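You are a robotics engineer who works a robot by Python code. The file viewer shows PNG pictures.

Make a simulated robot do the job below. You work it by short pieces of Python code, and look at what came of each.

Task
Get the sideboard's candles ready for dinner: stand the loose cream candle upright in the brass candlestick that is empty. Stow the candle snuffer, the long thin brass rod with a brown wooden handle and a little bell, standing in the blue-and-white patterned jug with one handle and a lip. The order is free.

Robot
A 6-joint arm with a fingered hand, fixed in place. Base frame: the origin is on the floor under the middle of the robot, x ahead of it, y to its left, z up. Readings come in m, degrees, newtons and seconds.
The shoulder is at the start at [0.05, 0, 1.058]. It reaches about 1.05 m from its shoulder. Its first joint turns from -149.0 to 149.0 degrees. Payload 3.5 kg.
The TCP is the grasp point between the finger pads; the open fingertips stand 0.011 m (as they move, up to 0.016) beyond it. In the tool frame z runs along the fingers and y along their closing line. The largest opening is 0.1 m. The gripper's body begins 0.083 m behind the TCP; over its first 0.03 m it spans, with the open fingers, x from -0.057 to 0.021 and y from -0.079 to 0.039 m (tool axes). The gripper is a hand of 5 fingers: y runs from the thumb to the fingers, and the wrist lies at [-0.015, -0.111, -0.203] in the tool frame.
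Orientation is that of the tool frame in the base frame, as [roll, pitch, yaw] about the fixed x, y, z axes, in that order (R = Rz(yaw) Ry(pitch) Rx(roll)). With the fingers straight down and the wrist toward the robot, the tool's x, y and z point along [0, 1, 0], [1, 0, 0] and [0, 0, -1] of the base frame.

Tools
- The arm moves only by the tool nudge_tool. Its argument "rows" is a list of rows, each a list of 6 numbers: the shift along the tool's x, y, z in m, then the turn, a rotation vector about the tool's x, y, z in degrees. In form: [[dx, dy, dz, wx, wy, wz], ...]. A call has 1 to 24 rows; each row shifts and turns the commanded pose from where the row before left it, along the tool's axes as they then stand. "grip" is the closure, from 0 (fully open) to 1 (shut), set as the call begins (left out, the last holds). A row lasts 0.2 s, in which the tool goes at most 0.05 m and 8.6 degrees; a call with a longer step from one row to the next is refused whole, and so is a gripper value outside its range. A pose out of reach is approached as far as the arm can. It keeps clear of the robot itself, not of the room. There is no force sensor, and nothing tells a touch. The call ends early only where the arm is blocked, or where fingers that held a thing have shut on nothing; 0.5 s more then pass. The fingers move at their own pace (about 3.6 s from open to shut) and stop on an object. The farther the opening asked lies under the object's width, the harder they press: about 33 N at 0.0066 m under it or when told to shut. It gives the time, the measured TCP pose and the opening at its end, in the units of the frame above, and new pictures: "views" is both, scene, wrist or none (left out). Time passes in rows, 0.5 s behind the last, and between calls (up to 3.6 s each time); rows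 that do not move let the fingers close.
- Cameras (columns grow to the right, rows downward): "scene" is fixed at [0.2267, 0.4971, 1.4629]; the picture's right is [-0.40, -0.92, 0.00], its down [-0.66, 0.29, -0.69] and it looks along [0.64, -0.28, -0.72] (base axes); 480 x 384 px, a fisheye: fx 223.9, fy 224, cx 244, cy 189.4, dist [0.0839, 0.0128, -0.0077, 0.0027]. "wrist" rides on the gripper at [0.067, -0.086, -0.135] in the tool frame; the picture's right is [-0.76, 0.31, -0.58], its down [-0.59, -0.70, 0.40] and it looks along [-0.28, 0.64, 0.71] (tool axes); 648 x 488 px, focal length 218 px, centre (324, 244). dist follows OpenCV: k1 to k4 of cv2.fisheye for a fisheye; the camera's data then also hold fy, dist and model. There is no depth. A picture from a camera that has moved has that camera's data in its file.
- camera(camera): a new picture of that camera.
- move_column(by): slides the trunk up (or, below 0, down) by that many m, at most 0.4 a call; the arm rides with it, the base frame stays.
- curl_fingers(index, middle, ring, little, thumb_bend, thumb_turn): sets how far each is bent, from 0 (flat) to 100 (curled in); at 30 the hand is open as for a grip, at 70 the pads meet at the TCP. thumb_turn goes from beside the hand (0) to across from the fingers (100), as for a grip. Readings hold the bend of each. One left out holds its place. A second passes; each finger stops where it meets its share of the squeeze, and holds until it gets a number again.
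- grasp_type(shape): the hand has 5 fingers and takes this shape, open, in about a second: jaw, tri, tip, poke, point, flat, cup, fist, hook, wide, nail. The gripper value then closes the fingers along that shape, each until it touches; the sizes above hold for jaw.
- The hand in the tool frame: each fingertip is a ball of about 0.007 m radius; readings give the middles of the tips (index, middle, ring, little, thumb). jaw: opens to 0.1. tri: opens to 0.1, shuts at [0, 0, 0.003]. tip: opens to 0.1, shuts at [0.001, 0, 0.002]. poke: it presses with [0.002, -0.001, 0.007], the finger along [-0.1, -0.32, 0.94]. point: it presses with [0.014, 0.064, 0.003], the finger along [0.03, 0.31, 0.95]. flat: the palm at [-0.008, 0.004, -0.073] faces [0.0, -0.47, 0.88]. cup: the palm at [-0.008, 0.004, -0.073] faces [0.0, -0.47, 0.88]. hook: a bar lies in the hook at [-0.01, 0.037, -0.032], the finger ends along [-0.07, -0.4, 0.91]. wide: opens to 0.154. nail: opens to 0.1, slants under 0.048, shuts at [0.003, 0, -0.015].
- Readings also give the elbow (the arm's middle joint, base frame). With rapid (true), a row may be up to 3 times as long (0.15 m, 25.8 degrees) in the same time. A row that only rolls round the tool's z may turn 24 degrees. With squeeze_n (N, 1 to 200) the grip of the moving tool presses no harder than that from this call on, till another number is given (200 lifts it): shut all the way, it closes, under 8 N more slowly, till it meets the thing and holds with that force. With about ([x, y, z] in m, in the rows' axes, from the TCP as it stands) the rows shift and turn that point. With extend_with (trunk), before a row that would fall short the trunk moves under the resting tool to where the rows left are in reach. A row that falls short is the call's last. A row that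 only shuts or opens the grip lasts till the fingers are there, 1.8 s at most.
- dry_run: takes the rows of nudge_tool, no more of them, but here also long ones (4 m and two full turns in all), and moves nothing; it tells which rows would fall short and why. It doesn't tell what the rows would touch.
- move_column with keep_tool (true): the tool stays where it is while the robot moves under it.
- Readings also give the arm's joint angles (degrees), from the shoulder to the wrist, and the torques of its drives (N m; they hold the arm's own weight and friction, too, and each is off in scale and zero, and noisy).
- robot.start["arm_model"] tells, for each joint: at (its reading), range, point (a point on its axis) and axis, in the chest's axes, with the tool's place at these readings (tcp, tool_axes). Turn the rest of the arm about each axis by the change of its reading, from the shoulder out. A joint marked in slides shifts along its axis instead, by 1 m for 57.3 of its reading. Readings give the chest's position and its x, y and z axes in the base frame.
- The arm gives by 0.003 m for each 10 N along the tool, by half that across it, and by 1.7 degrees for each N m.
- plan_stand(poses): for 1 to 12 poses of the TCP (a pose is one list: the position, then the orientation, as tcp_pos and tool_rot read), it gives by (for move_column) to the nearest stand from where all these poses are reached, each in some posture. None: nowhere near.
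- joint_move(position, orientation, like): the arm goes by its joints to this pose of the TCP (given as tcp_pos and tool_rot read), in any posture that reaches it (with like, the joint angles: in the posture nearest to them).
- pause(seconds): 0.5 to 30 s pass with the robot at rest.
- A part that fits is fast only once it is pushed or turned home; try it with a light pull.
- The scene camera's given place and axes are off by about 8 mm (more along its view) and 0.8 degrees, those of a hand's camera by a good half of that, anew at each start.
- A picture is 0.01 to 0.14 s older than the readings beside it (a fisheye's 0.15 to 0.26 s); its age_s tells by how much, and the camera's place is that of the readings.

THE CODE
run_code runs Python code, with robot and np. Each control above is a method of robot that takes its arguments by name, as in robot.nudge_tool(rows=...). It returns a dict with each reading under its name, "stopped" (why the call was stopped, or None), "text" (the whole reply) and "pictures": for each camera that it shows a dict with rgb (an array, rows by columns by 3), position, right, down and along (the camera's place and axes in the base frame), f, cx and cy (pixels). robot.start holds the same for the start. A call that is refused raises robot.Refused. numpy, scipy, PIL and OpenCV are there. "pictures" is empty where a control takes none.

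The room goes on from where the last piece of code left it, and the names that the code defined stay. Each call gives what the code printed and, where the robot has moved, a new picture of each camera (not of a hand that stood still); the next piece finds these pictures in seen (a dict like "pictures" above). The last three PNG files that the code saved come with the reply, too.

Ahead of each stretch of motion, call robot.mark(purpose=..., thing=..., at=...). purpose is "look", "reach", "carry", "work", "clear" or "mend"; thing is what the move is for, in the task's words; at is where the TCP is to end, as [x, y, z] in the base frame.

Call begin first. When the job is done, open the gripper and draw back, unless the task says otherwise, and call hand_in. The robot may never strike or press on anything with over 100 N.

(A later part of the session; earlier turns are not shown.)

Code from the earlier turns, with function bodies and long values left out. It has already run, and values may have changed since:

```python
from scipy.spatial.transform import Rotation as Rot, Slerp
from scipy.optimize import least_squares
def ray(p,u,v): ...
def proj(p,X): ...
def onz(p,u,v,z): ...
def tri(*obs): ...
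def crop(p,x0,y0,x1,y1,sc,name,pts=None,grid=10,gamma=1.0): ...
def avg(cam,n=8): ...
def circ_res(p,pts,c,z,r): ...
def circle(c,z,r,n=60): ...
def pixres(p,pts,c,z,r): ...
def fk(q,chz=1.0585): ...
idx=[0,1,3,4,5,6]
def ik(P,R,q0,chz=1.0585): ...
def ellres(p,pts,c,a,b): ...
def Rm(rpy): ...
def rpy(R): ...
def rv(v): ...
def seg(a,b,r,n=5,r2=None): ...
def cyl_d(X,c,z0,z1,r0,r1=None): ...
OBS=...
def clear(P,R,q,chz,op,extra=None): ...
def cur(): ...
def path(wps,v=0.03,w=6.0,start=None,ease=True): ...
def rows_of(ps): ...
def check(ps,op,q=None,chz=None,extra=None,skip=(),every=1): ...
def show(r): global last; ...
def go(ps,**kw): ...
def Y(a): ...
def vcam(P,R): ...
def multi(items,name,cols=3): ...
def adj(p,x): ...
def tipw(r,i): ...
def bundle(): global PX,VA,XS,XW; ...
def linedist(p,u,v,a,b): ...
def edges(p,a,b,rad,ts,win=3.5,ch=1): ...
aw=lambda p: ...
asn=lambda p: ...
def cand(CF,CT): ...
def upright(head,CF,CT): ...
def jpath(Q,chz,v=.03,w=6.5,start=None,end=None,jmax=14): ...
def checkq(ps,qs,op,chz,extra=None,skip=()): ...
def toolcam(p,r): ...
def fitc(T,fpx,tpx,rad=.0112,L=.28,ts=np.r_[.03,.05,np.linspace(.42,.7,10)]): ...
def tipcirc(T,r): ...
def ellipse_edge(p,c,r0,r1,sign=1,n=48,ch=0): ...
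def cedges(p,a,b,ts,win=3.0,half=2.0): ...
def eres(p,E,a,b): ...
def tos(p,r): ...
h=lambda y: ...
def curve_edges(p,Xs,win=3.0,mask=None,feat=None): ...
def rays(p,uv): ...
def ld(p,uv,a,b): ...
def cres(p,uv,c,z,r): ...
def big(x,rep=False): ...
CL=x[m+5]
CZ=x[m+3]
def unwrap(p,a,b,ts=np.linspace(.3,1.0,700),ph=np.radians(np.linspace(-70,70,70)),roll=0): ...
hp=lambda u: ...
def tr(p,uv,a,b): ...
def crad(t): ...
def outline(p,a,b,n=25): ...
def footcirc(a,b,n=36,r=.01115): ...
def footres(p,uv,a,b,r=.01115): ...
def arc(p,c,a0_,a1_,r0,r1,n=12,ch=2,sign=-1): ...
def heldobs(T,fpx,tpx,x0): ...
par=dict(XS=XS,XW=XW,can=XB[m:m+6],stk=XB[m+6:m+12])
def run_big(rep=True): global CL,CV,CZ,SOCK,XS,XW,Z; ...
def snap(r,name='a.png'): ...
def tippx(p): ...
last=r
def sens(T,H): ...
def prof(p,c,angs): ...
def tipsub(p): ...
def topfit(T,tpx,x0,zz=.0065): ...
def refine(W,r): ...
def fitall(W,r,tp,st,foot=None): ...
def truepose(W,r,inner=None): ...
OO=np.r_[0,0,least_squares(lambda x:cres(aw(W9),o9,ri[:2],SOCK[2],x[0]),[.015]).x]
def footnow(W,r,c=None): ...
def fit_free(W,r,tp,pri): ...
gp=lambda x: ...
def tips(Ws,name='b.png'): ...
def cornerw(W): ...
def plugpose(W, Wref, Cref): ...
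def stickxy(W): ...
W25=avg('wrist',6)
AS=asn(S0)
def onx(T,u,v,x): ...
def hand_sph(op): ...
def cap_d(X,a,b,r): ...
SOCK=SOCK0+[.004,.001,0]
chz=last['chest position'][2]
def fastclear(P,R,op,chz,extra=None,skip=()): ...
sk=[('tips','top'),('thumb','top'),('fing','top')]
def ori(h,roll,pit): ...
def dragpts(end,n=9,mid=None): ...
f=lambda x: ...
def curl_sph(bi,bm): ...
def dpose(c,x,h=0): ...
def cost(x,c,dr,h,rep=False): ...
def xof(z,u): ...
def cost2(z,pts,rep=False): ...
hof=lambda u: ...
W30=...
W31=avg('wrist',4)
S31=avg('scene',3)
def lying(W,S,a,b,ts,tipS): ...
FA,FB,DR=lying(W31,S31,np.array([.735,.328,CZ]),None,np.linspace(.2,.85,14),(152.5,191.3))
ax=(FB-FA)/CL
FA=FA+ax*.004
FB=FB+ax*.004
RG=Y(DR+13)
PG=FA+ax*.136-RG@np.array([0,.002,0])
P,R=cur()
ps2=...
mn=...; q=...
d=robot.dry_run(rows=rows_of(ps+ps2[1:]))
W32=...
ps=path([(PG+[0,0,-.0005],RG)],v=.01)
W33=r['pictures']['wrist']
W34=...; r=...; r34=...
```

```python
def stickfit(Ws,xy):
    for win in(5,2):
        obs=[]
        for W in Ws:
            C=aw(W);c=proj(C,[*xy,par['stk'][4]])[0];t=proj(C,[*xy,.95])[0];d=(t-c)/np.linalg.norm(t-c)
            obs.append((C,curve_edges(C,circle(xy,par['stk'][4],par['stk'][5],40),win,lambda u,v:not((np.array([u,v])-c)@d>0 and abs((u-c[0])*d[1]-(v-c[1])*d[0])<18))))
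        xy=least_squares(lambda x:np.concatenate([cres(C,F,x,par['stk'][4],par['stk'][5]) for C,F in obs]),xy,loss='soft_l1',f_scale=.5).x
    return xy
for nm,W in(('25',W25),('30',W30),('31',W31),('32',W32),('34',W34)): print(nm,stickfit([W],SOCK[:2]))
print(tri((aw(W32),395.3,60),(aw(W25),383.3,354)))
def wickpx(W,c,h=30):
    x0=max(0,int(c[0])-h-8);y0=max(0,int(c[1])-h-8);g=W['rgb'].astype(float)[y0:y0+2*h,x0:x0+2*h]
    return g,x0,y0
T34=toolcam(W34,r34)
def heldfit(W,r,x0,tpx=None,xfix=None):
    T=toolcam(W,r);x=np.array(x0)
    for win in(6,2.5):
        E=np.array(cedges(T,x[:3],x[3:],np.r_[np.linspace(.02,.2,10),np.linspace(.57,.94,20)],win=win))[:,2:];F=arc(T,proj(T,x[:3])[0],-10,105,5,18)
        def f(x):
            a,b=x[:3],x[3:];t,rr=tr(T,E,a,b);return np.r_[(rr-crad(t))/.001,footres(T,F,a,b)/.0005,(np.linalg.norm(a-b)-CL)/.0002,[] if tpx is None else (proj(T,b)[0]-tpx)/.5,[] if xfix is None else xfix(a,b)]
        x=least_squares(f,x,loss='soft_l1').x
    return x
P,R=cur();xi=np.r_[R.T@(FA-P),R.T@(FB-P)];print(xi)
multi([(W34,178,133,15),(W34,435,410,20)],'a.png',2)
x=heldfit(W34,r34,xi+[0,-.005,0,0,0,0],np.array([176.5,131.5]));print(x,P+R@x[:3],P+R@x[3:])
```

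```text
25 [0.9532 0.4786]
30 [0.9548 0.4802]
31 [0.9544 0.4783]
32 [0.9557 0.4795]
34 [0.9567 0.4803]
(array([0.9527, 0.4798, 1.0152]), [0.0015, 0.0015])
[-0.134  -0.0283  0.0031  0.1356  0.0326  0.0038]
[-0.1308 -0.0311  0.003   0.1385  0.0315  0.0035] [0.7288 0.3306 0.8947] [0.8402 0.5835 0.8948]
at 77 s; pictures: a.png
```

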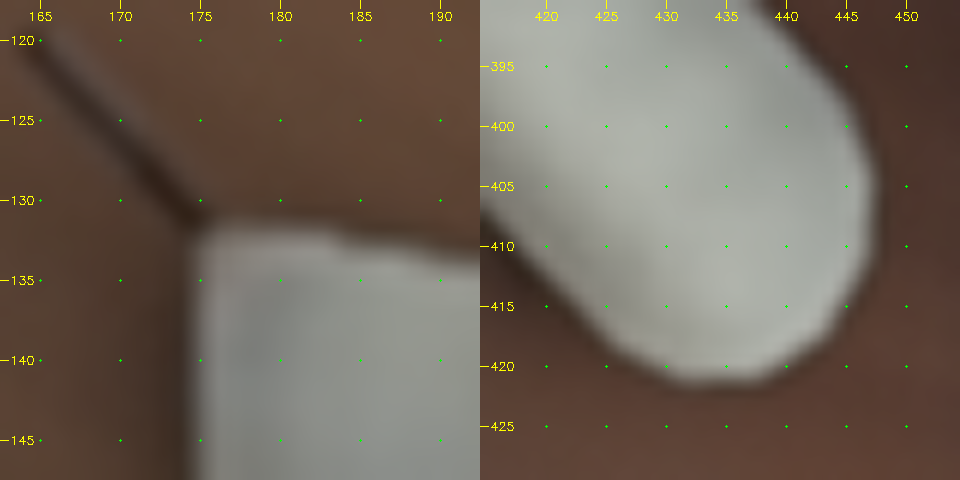

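```python
CF,CT=x[:3].copy(),x[3:].copy();SOCK=np.array([.9535,.4796,1.015]);STK=SOCK[:2].copy()
HG=hand_sph((61,63,68,50,63))
P,R=cur();qa=ik(P,R,last['joint angles'],chz)
q1=ik(P+[.002,-.004,.05],R,qa,chz)
RF=upright(19,CF,CT);PF=SOCK+[-.012,-.004,.018]-RF@CF
qf=ik(PF,RF,[-30,88,0,17,70,20,8],chz);print(qa,q1,qf)
Q=[qa,q1,[-34,95,0,15.8,-22,-35,72],[-32.5,94,0,15.8,-8,-5,80],[-31.5,92.5,0,16.2,3,12,76],qf]
ps,qs=jpath(Q,chz,v=.03,w=7,jmax=13);mn=1
for i,((P_,R_),q) in enumerate(zip(ps,qs)):
    c=fastclear(P_,R_,HG,chz,extra=cand(CF,CT),skip=sk+([('candle','top')] if i<3 else []))[0];mn=min(mn,c[0][0]);print(P_.round(3),q[idx].round(0),c[:2])
ps[0]=(P,R)
d=robot.dry_run(rows=rows_of(ps));print(len(ps),d['text'],mn)
if d['text'].startswith('every') and mn>.02:
    robot.mark(purpose="carry",thing="loose cream candle",at=(SOCK+[0,0,-.033]-RF@CF).round(3).tolist())
    r=go(ps,views='both');r35=r;W35,S35,T35,TS35=snap(r)
```

```text
[-36.4987  86.9786   0.      16.8172 -29.7772 -63.0525  55.2751] [-36.172   90.6853   0.      16.7153 -28.7873 -66.1262  52.9528] [-30.6326  88.974    0.      17.3833  66.1311  22.4399  12.156 ]
[0.784 0.453 0.898] [-36.  87.  17. -30. -63.  55.] [(0.0313, 'wrist', 'jug'), (0.043, 'cam', 'pot')]
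[0.784 0.452 0.907] [-36.  88.  17. -30. -64.  55.] [(0.0377, 'wrist', 'jug'), (0.0466, 'cam', 'pot')]
[0.784 0.45  0.928] [-36.  89.  17. -29. -65.  54.] [(0.0429, 'thumb', 'jug'), (0.049, 'candle', 'lamp')]
[0.788 0.451 0.957] [-36.  91.  17. -28. -66.  53.] [(0.044, 'candle', 'lamp'), (0.0536, 'thumb', 'jug')]
[0.799 0.46  0.982] [-36.  93.  16. -27. -62.  56.] [(0.0529, 'candle', 'lamp'), (0.067, 'candle', 'top')]
[0.811 0.472 1.004] [-35.  93.  16. -26. -57.  59.] [(0.0649, 'cam', 'pot'), (0.0671, 'candle', 'lamp')]
[0.822 0.484 1.025] [-35.  94.  16. -26. -52.  63.] [(0.0584, 'cam', 'pot'), (0.0792, 'candle', 'top')]
[0.832 0.496 1.047] [-35.  95.  16. -25. -47.  66.] [(0.0534, 'cam', 'pot'), (0.0858, 'candle', 'top')]
[0.84  0.508 1.068] [-34.  95.  16. -24. -41.  69.] [(0.0584, 'cam', 'pot'), (0.0854, 'tips', 'stick')]
[0.847 0.519 1.089] [-34.  95.  16. -22. -36.  72.] [(0.0504, 'candle', 'pot'), (0.0868, 'boom', 'shade')]
[0.853 0.531 1.109] [-34.  95.  16. -20. -30.  74.] [(0.049, 'candle', 'pot'), (0.0831, 'boom', 'shade')]
[0.857 0.541 1.128] [-33.  95.  16. -18. -24.  76.] [(0.054, 'candle', 'pot'), (0.0797, 'boom', 'shade')]
[0.859 0.549 1.147] [-33.  95.  16. -15. -19.  78.] [(0.0583, 'candle', 'pot'), (0.0765, 'boom', 'shade')]
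[0.86  0.554 1.166] [-33.  94.  16. -12. -13.  79.] [(0.0619, 'candle', 'pot'), (0.073, 'boom', 'shade')]
[0.861 0.556 1.187] [-33.  94.  16.  -9.  -7.  80.] [(0.0613, 'thumb', 'pot'), (0.0692, 'boom', 'shade')]
[0.862 0.555 1.209] [-32.  94.  16.  -6.  -0.  80.] [(0.0618, 'thumb', 'pot'), (0.0644, 'boom', 'shade')]
[0.865 0.549 1.229] [-32.  93.  16.  -2.   7.  78.] [(0.0585, 'boom', 'shade'), (0.0738, 'thumb', 'pot')]
[0.872 0.538 1.241] [-31.  92.  16.   5.  13.  75.] [(0.0517, 'boom', 'shade'), (0.0752, 'tips', 'wall')]
[0.887 0.52  1.24 ] [-31.  91.  17.  18.  17.  64.] [(0.0471, 'boom', 'shade'), (0.062, 'tips', 'wall')]
[0.902 0.504 1.23 ] [-31.  91.  17.  31.  20.  51.] [(0.0454, 'boom', 'shade'), (0.0492, 'tips', 'wall')]
[0.917 0.49  1.214] [-31.  90.  17.  43.  21.  38.] [(0.0382, 'tips', 'wall'), (0.043, 'boom', 'shade')]
[0.929 0.48  1.193] [-31.  90.  17.  54.  22.  25.] [(0.0295, 'tips', 'wall'), (0.0329, 'candle', 'stick')]
[0.937 0.474 1.175] [-31.  89.  17.  63.  22.  16.] [(0.0149, 'candle', 'stick'), (0.0248, 'tips', 'wall')]
[0.94  0.473 1.167] [-31.  89.  17.  66.  22.  12.] [(0.0068, 'candle', 'stick'), (0.0233, 'tips', 'wall')]
24 every row is in reach
fingertips at the last pose, as now bent (base frame): [[0.953, 0.464, 1.175], [0.954, 0.463, 1.157], [0.951, 0.462, 1.141], [0.961, 0.433, 1.131], [0.929, 0.486, 1.163]] 0.0068
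at 77 s; pictures: scene, wrist
```

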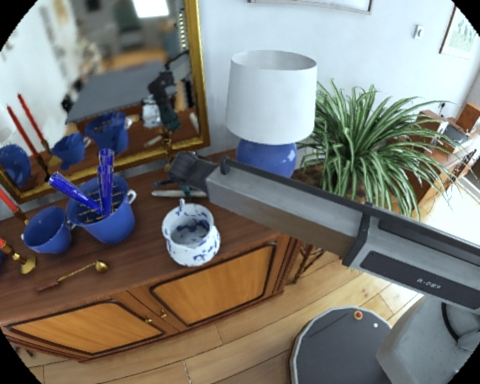

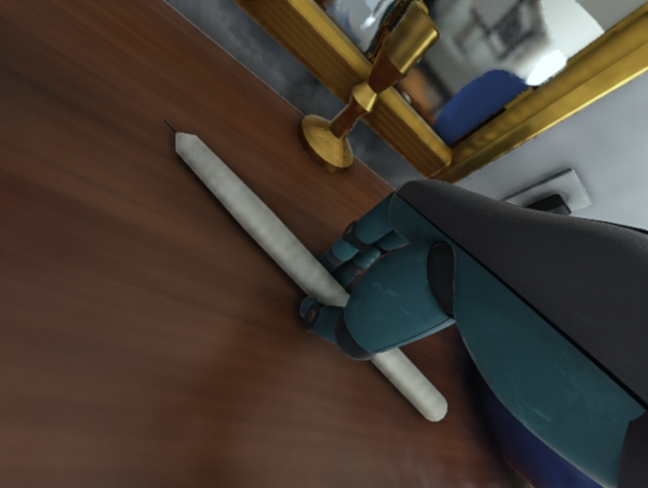

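```python
PF=SOCK+[0,0,.022]-RF@CF;qf=ik(PF,RF,qf,chz);Q[-1]=qf
ps,qs=jpath(Q,chz,v=.03,w=7,jmax=13);ps[0]=cur()
mn=min(fastclear(P_,R_,HG,chz,extra=cand(CF,CT),skip=sk+[('candle','top')])[0][0][0] for P_,R_ in ps)
d=robot.dry_run(rows=rows_of(ps));print(len(ps),d['text'],mn,qf)
if d['text'].startswith('every') and mn>.009:
    robot.mark(purpose="carry",thing="loose cream candle",at=(SOCK+[0,0,-.033]-RF@CF).round(3).tolist())
    r=go(ps,views='both');r35=r;W35,S35,T35,TS35=snap(r)
```

```text
24 every row is in reach
fingertips at the last pose, as now bent (base frame): [[0.966, 0.468, 1.179], [0.966, 0.467, 1.161], [0.963, 0.466, 1.145], [0.973, 0.437, 1.135], [0.941, 0.49, 1.167]] 0.0108 [-30.44    89.2779   0.      18.0884  66.6194  22.1417  11.6252]
{'stopped': None, 't': 81.8, 'tcp_pos': [0.9492, 0.4763, 1.1694], 'tool_rot': [90.7, -76.8, 135.6], 'opening': 0.0122, 'bend': [62.0, 65.0, 68.0, 50.0, 67.0, 100.0], 'joint angles': [-30.3, 89.2, 0.0, 17.9, 66.5, 22.0, 11.7], 'joint torques': [-0.04, 23.43, -0.41, -0.42, -0.59, 0.42, -0.13], 'chest position': [0.0002, 0.0015, 1.1409]}
[[0.0057, 0.0166, 0.0039], [-0.0114, 0.0128, 0.0041], [-0.0269, 0.0097, 0.0012], [-0.043, 0.0338, -0.0127], [0.0027, -0.01, 0.0017]]
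at 82 s; pictures: scene, wrist, a.png
```

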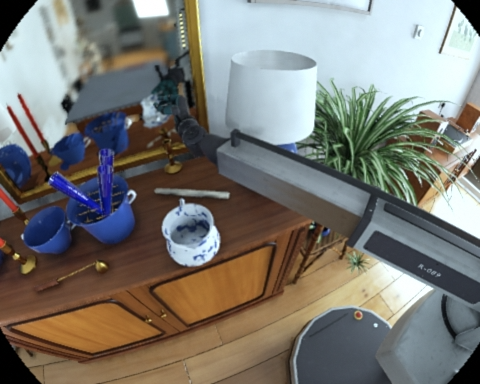

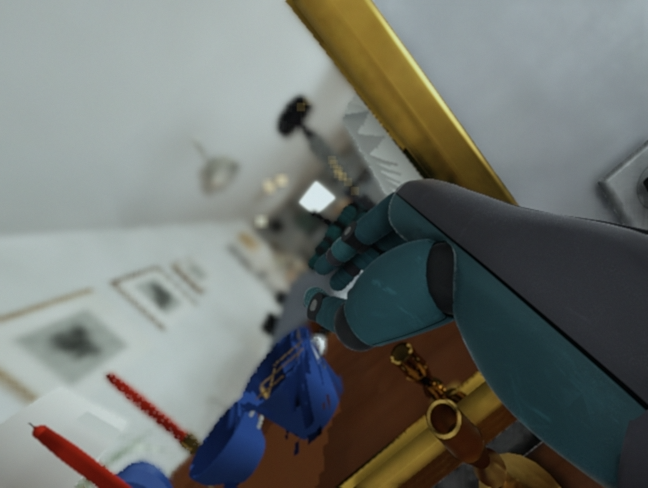

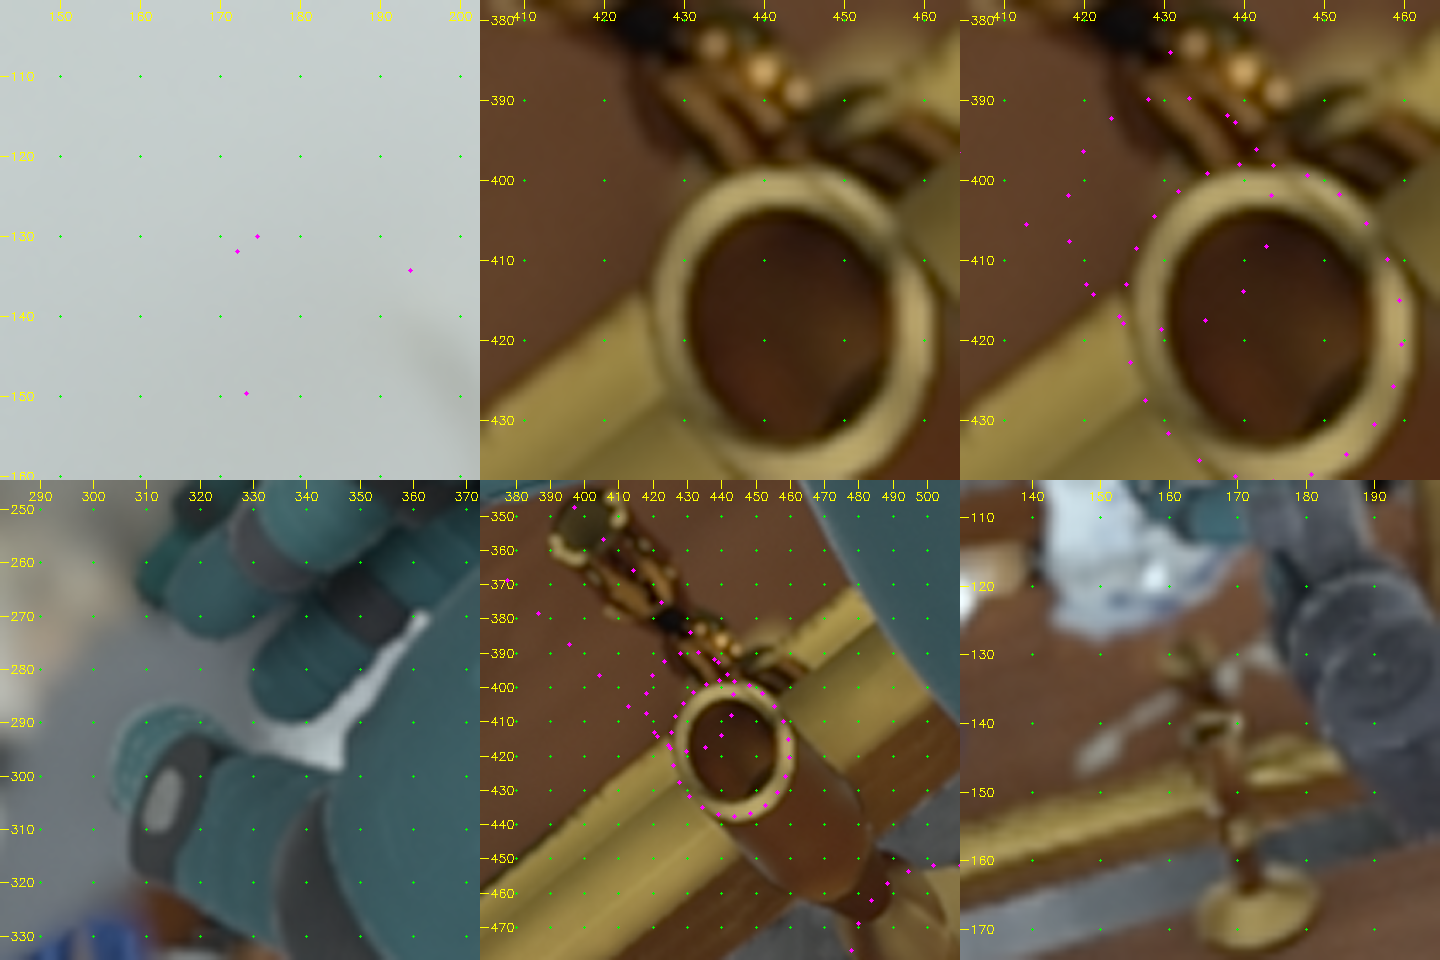

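```python
a=onz(AS,229.3,195.3,CZ);b=onz(AS,154,190,CZ);b=a+(b-a)/np.linalg.norm(b-a)*CL
for _ in range(2):
    E=np.array(cedges(asn(S35),a,b,np.linspace(.05,.9,20),win=2.2,half=1))[:,2:];n=np.cross([0,0,1],(b-a)/CL)
    def f(x):
        t,rr=tr(AS,E,a+n*x[0],b+n*x[1]);return rr-crad(t)-x[2]
    x=least_squares(f,[0,0,0]).x;a,b=a+n*x[0],b+n*x[1]
FA,FB=a,b;DR=np.degrees(np.arctan2(*(b-a)[1::-1]));print(FA,FB,DR)
crop(S35,140,160,240,215,12,'b.png',pts=outline(AS,FA,FB),gamma=.8)
ax=(FB-FA)/CL;RG=Y(DR+12);PG=FA+ax*.136;PG[2]=.896;print(PG,fastclear(PG,RG,.05,chz,skip=sk))
P,R=cur();qa=ik(P,R,last['joint angles'],chz);qe=ik(PG+[0,0,.035],RG,q1,chz)
Qb=[qa,Q[4],Q[3],Q[2],qe]
ps,qs=jpath(Qb,chz,v=.04,w=8,jmax=16);ps[0]=(P,R)
cs=[fastclear(P_,R_,.05,chz,skip=sk)[0][0] for P_,R_ in ps];print(cs)
d=robot.dry_run(rows=rows_of(ps));print(len(ps),d['text'])
if d['text'].startswith('every') and min(cs)[0]>.005:
    robot.mark(purpose="mend",thing="loose cream candle",at=PG.round(3).tolist())
    r=go(ps,grip=.52,squeeze_n=14,views='both');r36=r;W36=avg('wrist',4);S36=avg('scene',3)
    crop(W36,0,0,480,440,2.6,'a.png',grid=20,gamma=.7,pts=outline(aw(W36),FA,FB))
```

```text
[0.7194 0.3254 0.8946] [0.8515 0.5682 0.8946] 61.45235202384395
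[0.7844 0.4449 0.896 ] ([(0.0321, 'wrist', 'jug'), (0.0408, 'cam', 'pot'), (0.0724, 'palm', 'top'), (0.0943, 'fing', 'stick'), (0.1065, 'fing', 'lamp'), (0.1117, 'boom', 'shade'), (0.163, 'fing', 'wall'), (0.3471, 'cam', 'pot2'), (0.4876, 'cam', 'red')], np.float64(0.7768056367857116), np.float64(66.20090089848041))
[(0.0063, 'tips', 'wall'), (0.0096, 'tips', 'wall'), (0.0184, 'tips', 'wall'), (0.0336, 'tips', 'wall'), (0.0454, 'boom', 'shade'), (0.0496, 'boom', 'shade'), (0.0576, 'boom', 'shade'), (0.0485, 'thumb', 'pot'), (0.0507, 'thumb', 'pot'), (0.0629, 'thumb', 'pot'), (0.0773, 'boom', 'shade'), (0.0809, 'boom', 'shade'), (0.0714, 'cam', 'pot'), (0.0614, 'cam', 'pot'), (0.0534, 'cam', 'pot'), (0.0591, 'cam', 'pot'), (0.0674, 'cam', 'pot'), (0.0522, 'thumb', 'jug'), (0.0396, 'thumb', 'jug'), (0.0356, 'thumb', 'jug')]
20 every row is in reach
fingertips at the last pose, as now bent (base frame): [[0.805, 0.447, 0.926], [0.796, 0.432, 0.926], [0.789, 0.417, 0.929], [0.807, 0.395, 0.943], [0.778, 0.452, 0.928]]
{'stopped': None, 't': 86.1, 'tcp_pos': [0.7862, 0.4463, 0.9311], 'tool_rot': [-179.8, -0.3, 73.4], 'opening': 0.0472, 'bend': [51.0, 51.0, 51.0, 51.0, 52.0, 100.0], 'joint angles': [-36.3, 89.6, 0.0, 17.0, -30.8, -68.2, 59.3], 'joint torques': [0.39, 23.33, 0.09, 0.17, -0.62, 0.43, -0.17], 'chest position': [0.0, 0.0016, 1.1409]}
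at 86 s; pictures: scene, wrist, b.png, a.png
```

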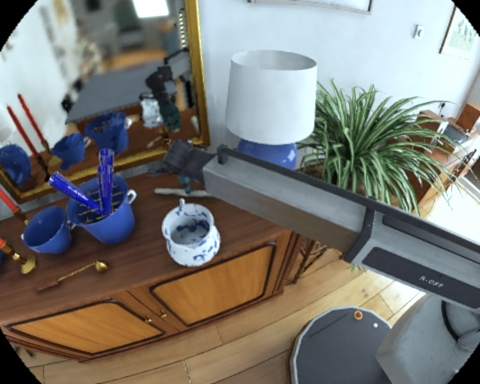

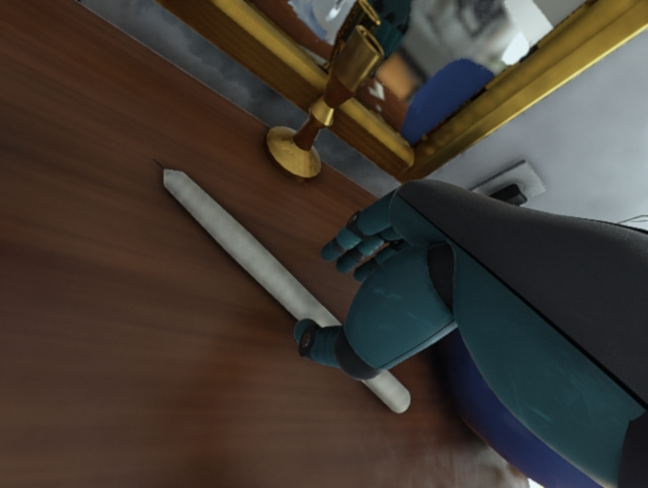

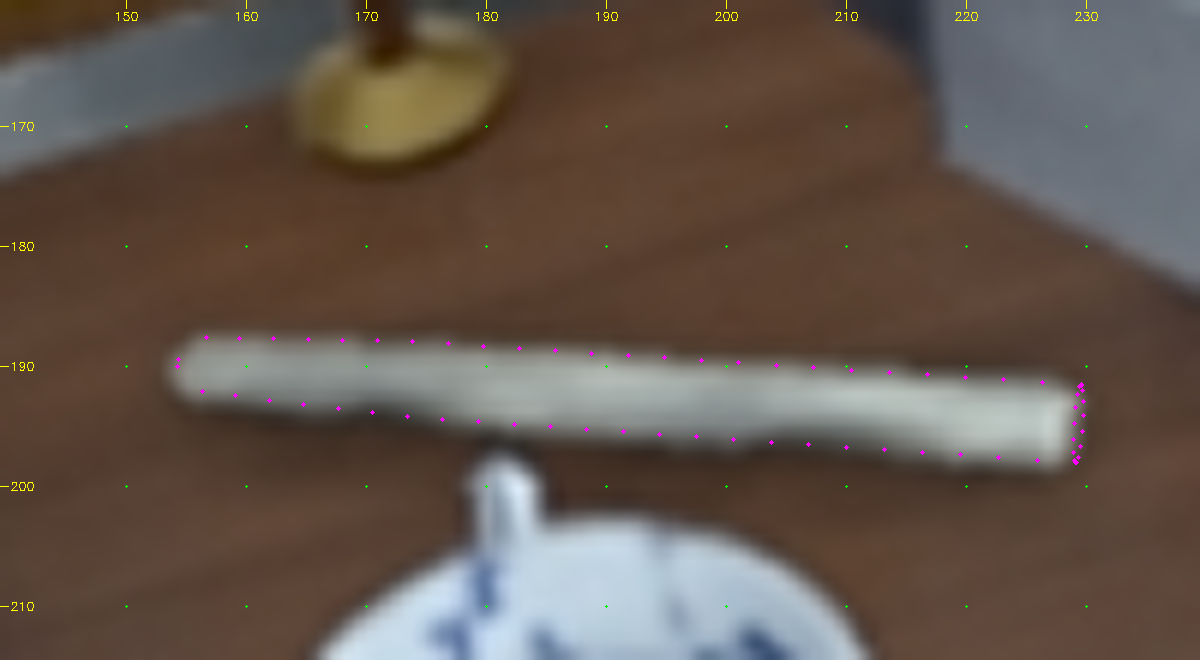

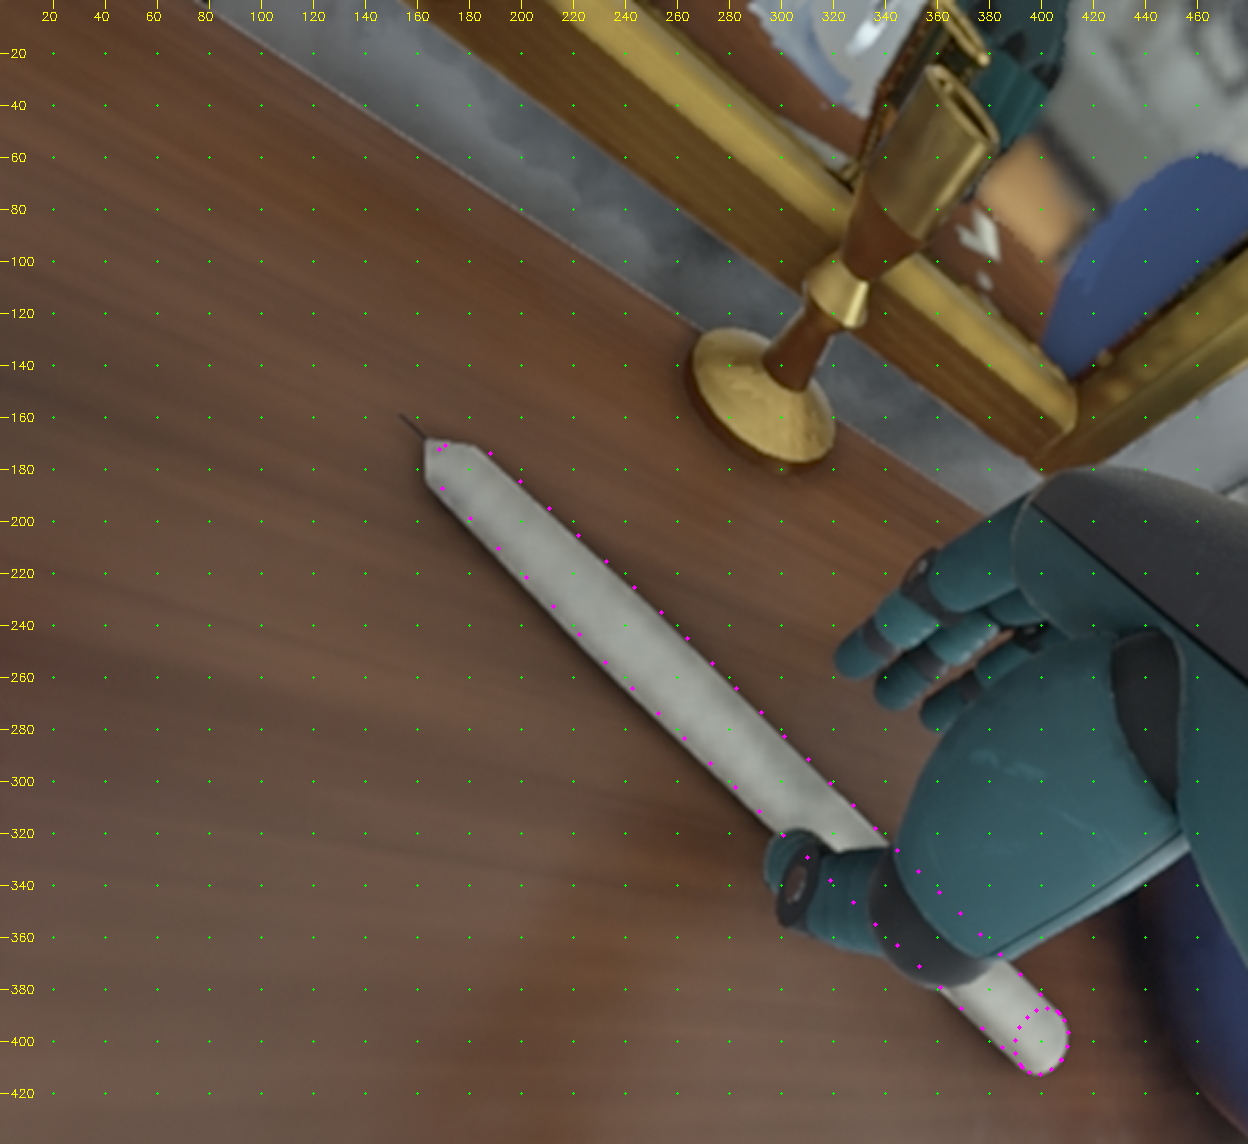

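```python
import inspect
robot.mark(purpose="mend",thing="cream candle",at=[0.7844,0.4449,0.896])
r=go(path([(PG+[0,0,-.0003],RG)],v=.02))
r=robot.nudge_tool(rows=[[0]*6]*2,grip=1.0,squeeze_n=14);show(r)
print(r['fingertips'])
W37,S37,T37,TS37=snap(r)
from PIL import Image
Image.fromarray(np.clip(W37['rgb'],0,255).astype(np.uint8)).resize((1296,976),Image.LANCZOS).save('b.png')
```

```text
{'stopped': None, 't': 86.9, 'tcp_pos': [0.7848, 0.4455, 0.897], 'tool_rot': [179.6, -0.3, 73.5], 'opening': 0.0477, 'bend': [51.0, 51.0, 51.0, 51.0, 51.0, 100.0], 'joint angles': [-36.4, 87.0, 0.0, 17.0, -31.9, -65.8, 61.0], 'joint torques': [-0.29, 19.67, 0.15, -1.85, -0.41, 0.19, -0.21], 'chest position': [-0.0003, 0.0014, 1.141]}
{'stopped': None, 't': 89.4, 'tcp_pos': [0.7845, 0.4455, 0.8971], 'tool_rot': [179.6, -0.2, 73.5], 'opening': 0.0131, 'bend': [66.0, 68.0, 70.0, 70.0, 61.0, 100.0], 'joint angles': [-36.4, 87.0, 0.0, 16.9, -31.9, -65.8, 60.9], 'joint torques': [-0.16, 20.11, -0.1, -0.56, -0.47, 0.33, -0.18], 'chest position': [-0.0003, 0.0014, 1.1409]}
[[0.0055, 0.0133, 0.003], [-0.0097, 0.0102, 0.0047], [-0.0285, 0.0074, 0.0004], [-0.0418, 0.0088, -0.0118], [0.0015, -0.0179, 0.0024]]
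[[0.0055, 0.0133, 0.003], [-0.0097, 0.0102, 0.0047], [-0.0285, 0.0074, 0.0004], [-0.0418, 0.0088, -0.0118], [0.0015, -0.0179, 0.0024]]
at 89 s; pictures: scene, wrist, a.png, b.png
```

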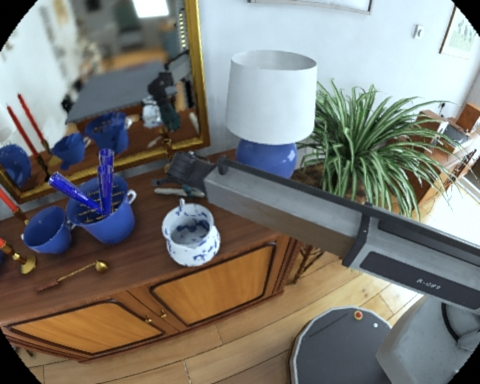

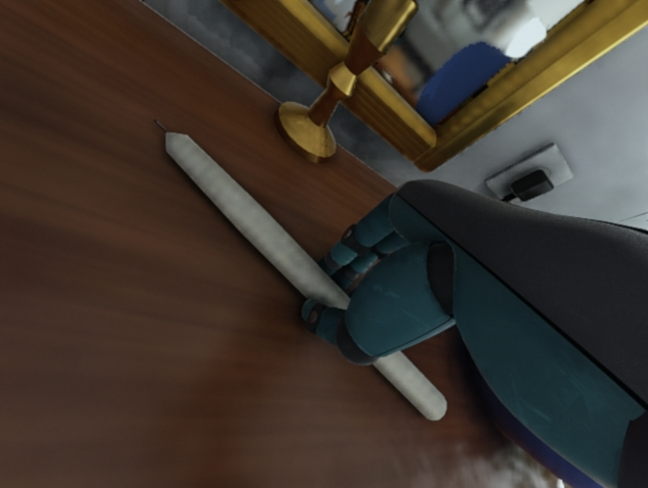

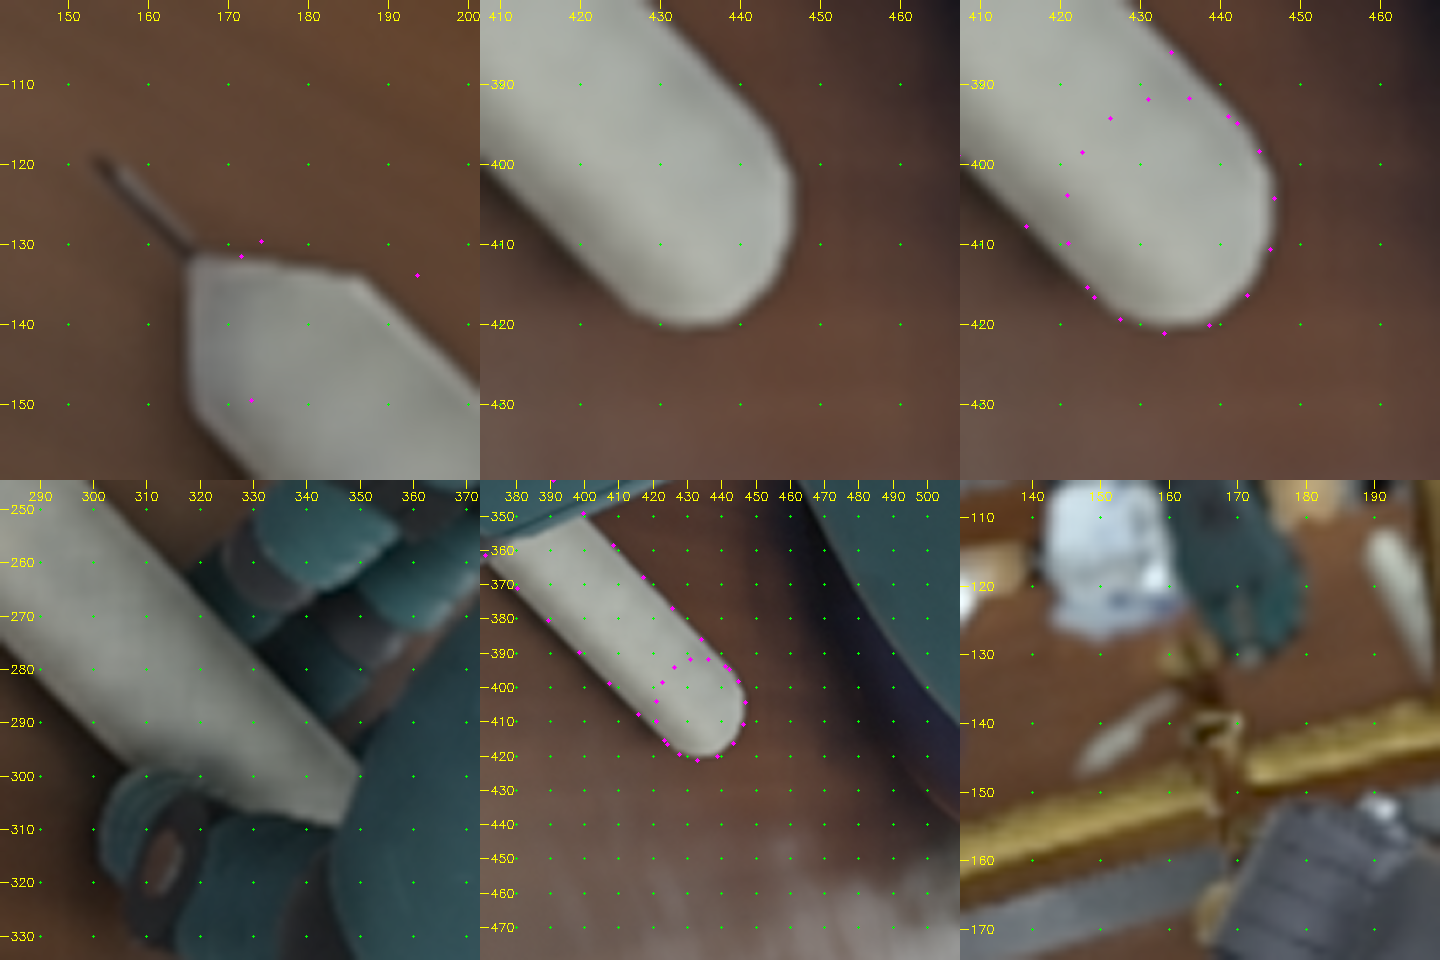

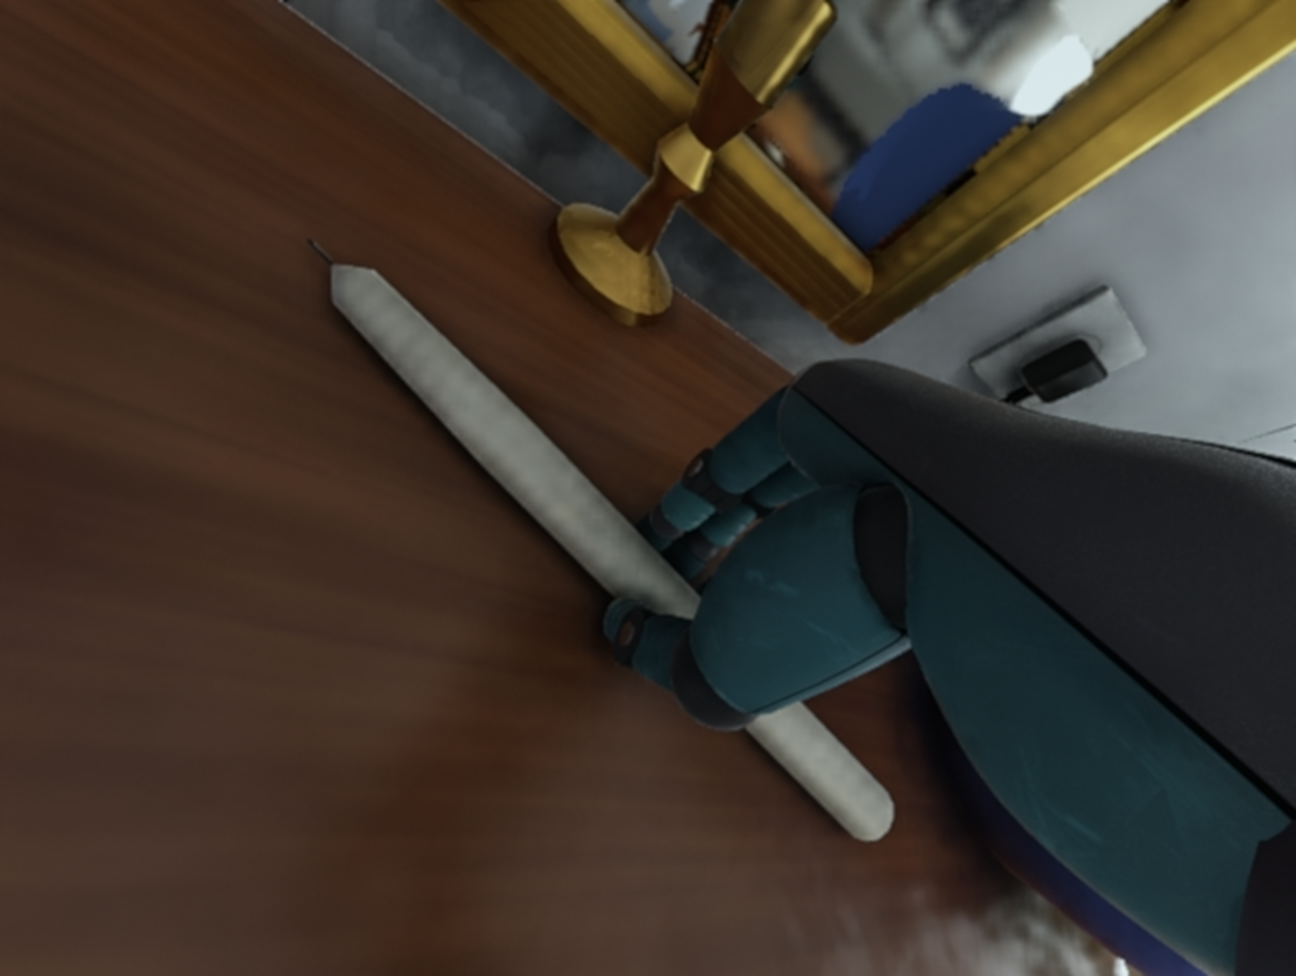

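```python
x=heldfit(W37,last,np.r_[CF,CT+[.003,-.006,0]],np.array([166,131.5]));print(x.round(4))
P,R=cur()
robot.mark(purpose="carry",thing="cream candle",at=[0.9535,0.4796,1.17])
r=go(path([(P+[0,0,.05],R)],v=.02));print(r['fingertips'])
CF,CT=x[:3],x[3:]
W38,S38,T38,TS38=snap(r)
```

```text
[-0.1304 -0.0305  0.0031  0.1399  0.0274  0.0037]
{'stopped': None, 't': 90.6, 'tcp_pos': [0.7846, 0.4428, 0.9452], 'tool_rot': [179.6, -0.2, 73.4], 'opening': 0.0127, 'bend': [66.0, 68.0, 70.0, 70.0, 61.0, 100.0], 'joint angles': [-36.4, 90.6, 0.0, 16.9, -31.1, -68.9, 58.9], 'joint torques': [0.28, 23.8, -0.56, 0.52, -0.7, 0.53, -0.2], 'chest position': [0.0, 0.0016, 1.1408]}
[[0.0055, 0.0133, 0.003], [-0.0097, 0.0102, 0.0047], [-0.0273, 0.0069, 0.0], [-0.0423, 0.0074, -0.0125], [0.0015, -0.0179, 0.0024]]
[[0.0055, 0.0133, 0.003], [-0.0097, 0.0102, 0.0047], [-0.0273, 0.0069, 0.0], [-0.0423, 0.0074, -0.0125], [0.0015, -0.0179, 0.0024]]
at 91 s; pictures: scene, wrist, a.png
```

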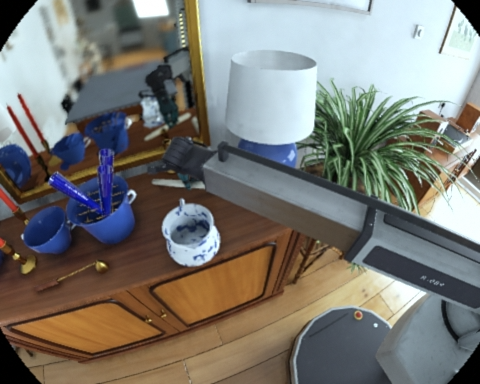

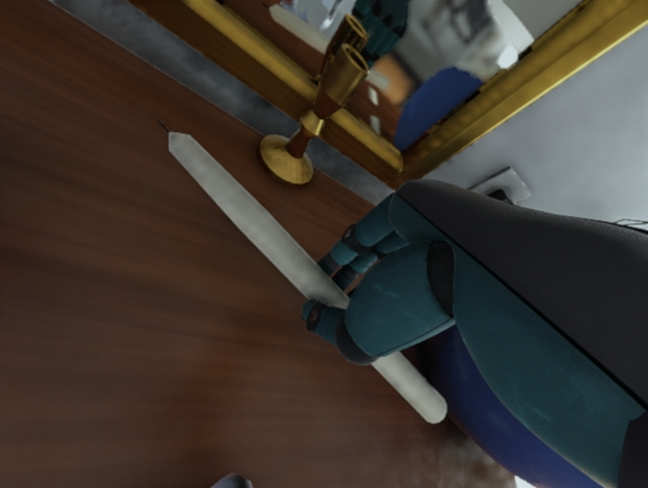

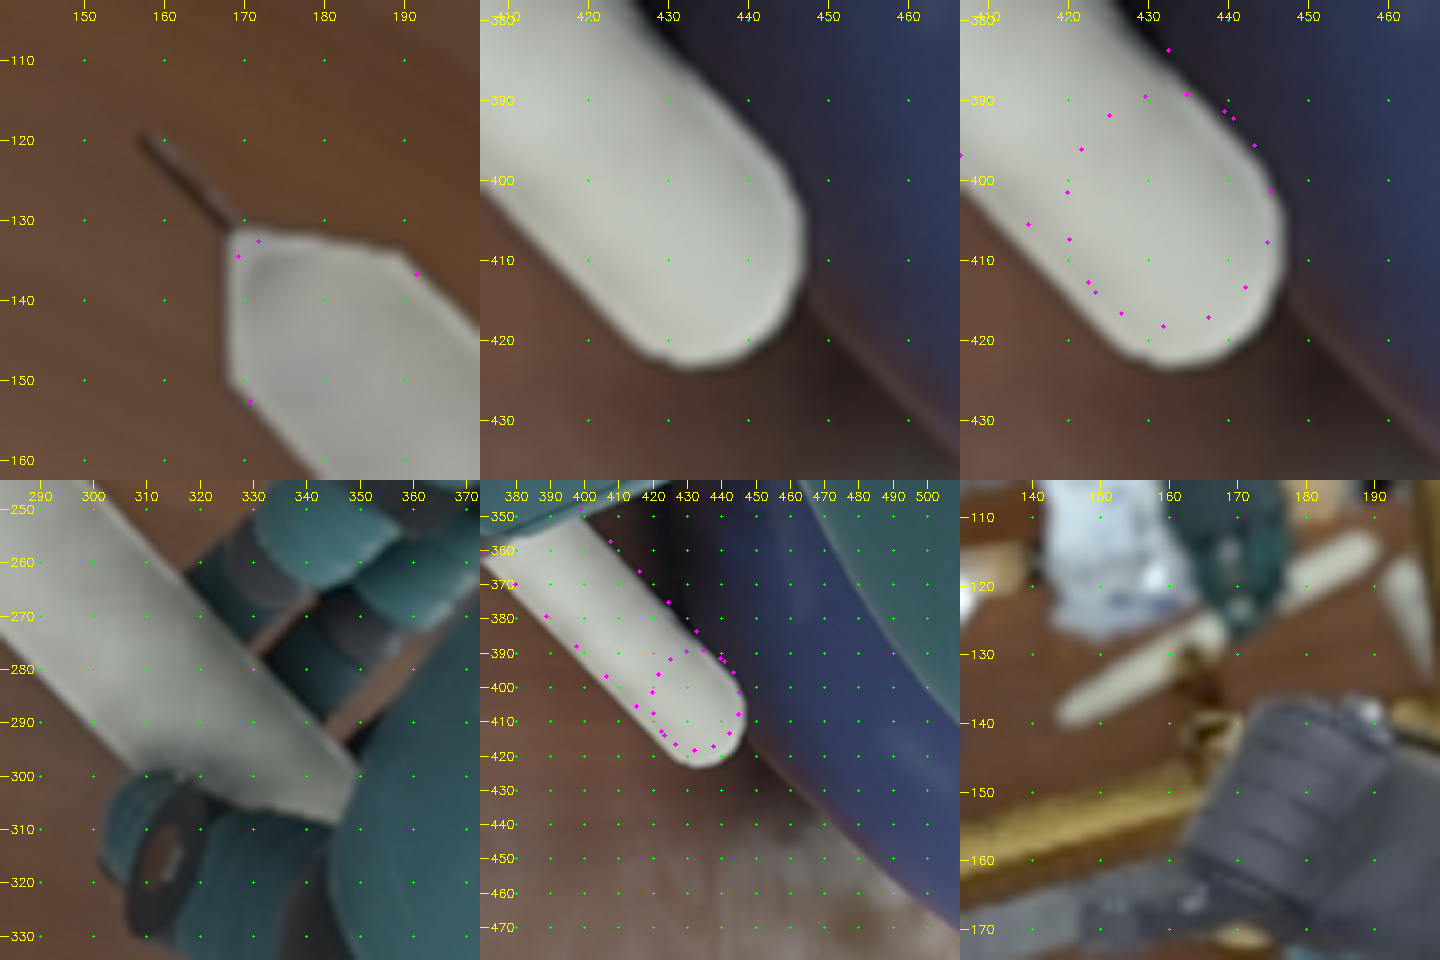

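```python
x=heldfit(W38,last,np.r_[CF+[0,-.002,0],CT],np.array([168.5,131]));print(x.round(4))
x=heldfit(W38,last,x,np.array([168.5,131]));print(x.round(4))
CF,CT=x[:3],x[3:]
o=outline(T38,CF,CT)
multi([(W38,*proj(T38,CT)[0],30,o),(W38,*proj(T38,CF)[0]+5,30,o),(W38,250,220,60,o)],'a.png')
print(par,OO,list(OBS))
```

```text
[-0.1272 -0.034   0.0001  0.142   0.0284  0.0042]
[-0.1272 -0.0341  0.0001  0.142   0.0284  0.0042]
{'XS': array([ 0.0002,  0.0013,  0.0017, -0.0223,  0.6931, -0.094 ]), 'XW': array([-0.0015, -0.    ,  0.0119, -0.6544, -0.2533, -0.3886]), 'can': array([0.5896, 0.3059, 0.3058, 0.8946, 0.011 , 0.2764]), 'stk': array([0.9495, 0.479 , 1.0147, 0.0115, 0.8927, 0.0361]), 'nW0': array([ 0.0002, -0.0002, -0.0001,  0.0331,  0.0256, -0.0217]), 'nW1': array([-0.0001, -0.    ,  0.    , -0.0565, -0.0062, -0.0044]), 'nW2': array([-0.    , -0.0001,  0.    ,  0.0192,  0.019 , -0.0732]), 'nW3': array([ 0.0001,  0.0002, -0.    , -0.0148,  0.0057, -0.0259]), 'nW7': array([-0.0004,  0.0001,  0.0001,  0.0558, -0.1011,  0.0297]), 'nW4': array([ 0.    , -0.0001,  0.    ,  0.0121,  0.0001,  0.0108]), 'nW5': array([-0., -0., -0.,  0.,  0.,  0.]), 'nW6': array([-0.    ,  0.    ,  0.    , -0.0095,  0.0007, -0.0046]), 'nW8': array([ 0.0001, -0.0002,  0.    , -0.0046,  0.0186,  0.0331]), 'pcor': array([0.5258, 0.0748, 0.8803]), 'pestop': array([ 0.1854, -0.1696,  0.2515]), 'pfl': array([0.4071, 0.5426, 0.0001]), 'pled': array([ 0.0824, -0.2328,  0.2352]), 'pplate': array([1.0071, 0.2036, 1.0425]), 'pplate2': array([1.01  , 0.1223, 1.0406]), 'pplate3': array([1.0147, 0.198 , 0.9556]), 'hW5': array([-0.0861, -0.0226,  0.005 ,  0.1818,  0.0451,  0.0051]), 'hW8': array([-0.0855, -0.0214,  0.0146,  0.1825,  0.0413, -0.0104]), 'nW9': array([ 0.0002,  0.    , -0.0002, -0.0402,  0.0334,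  0.0128]), 'hW9': array([-0.0863, -0.0019,  0.0185,  0.1874, -0.0038, -0.0204]), 'nW11': array([-0.0001,  0.0002,  0.    , -0.0345, -0.0254,  0.0116]), 'hW11': array([-0.0869, -0.0096,  0.0181,  0.1863,  0.0111, -0.0182])} [0.    0.    0.015] ['shade', 'lamp', 'jug', 'wall', 'pot', 'pot2', 'red', 'top', 'stick']
at 91 s; pictures: a.png
```

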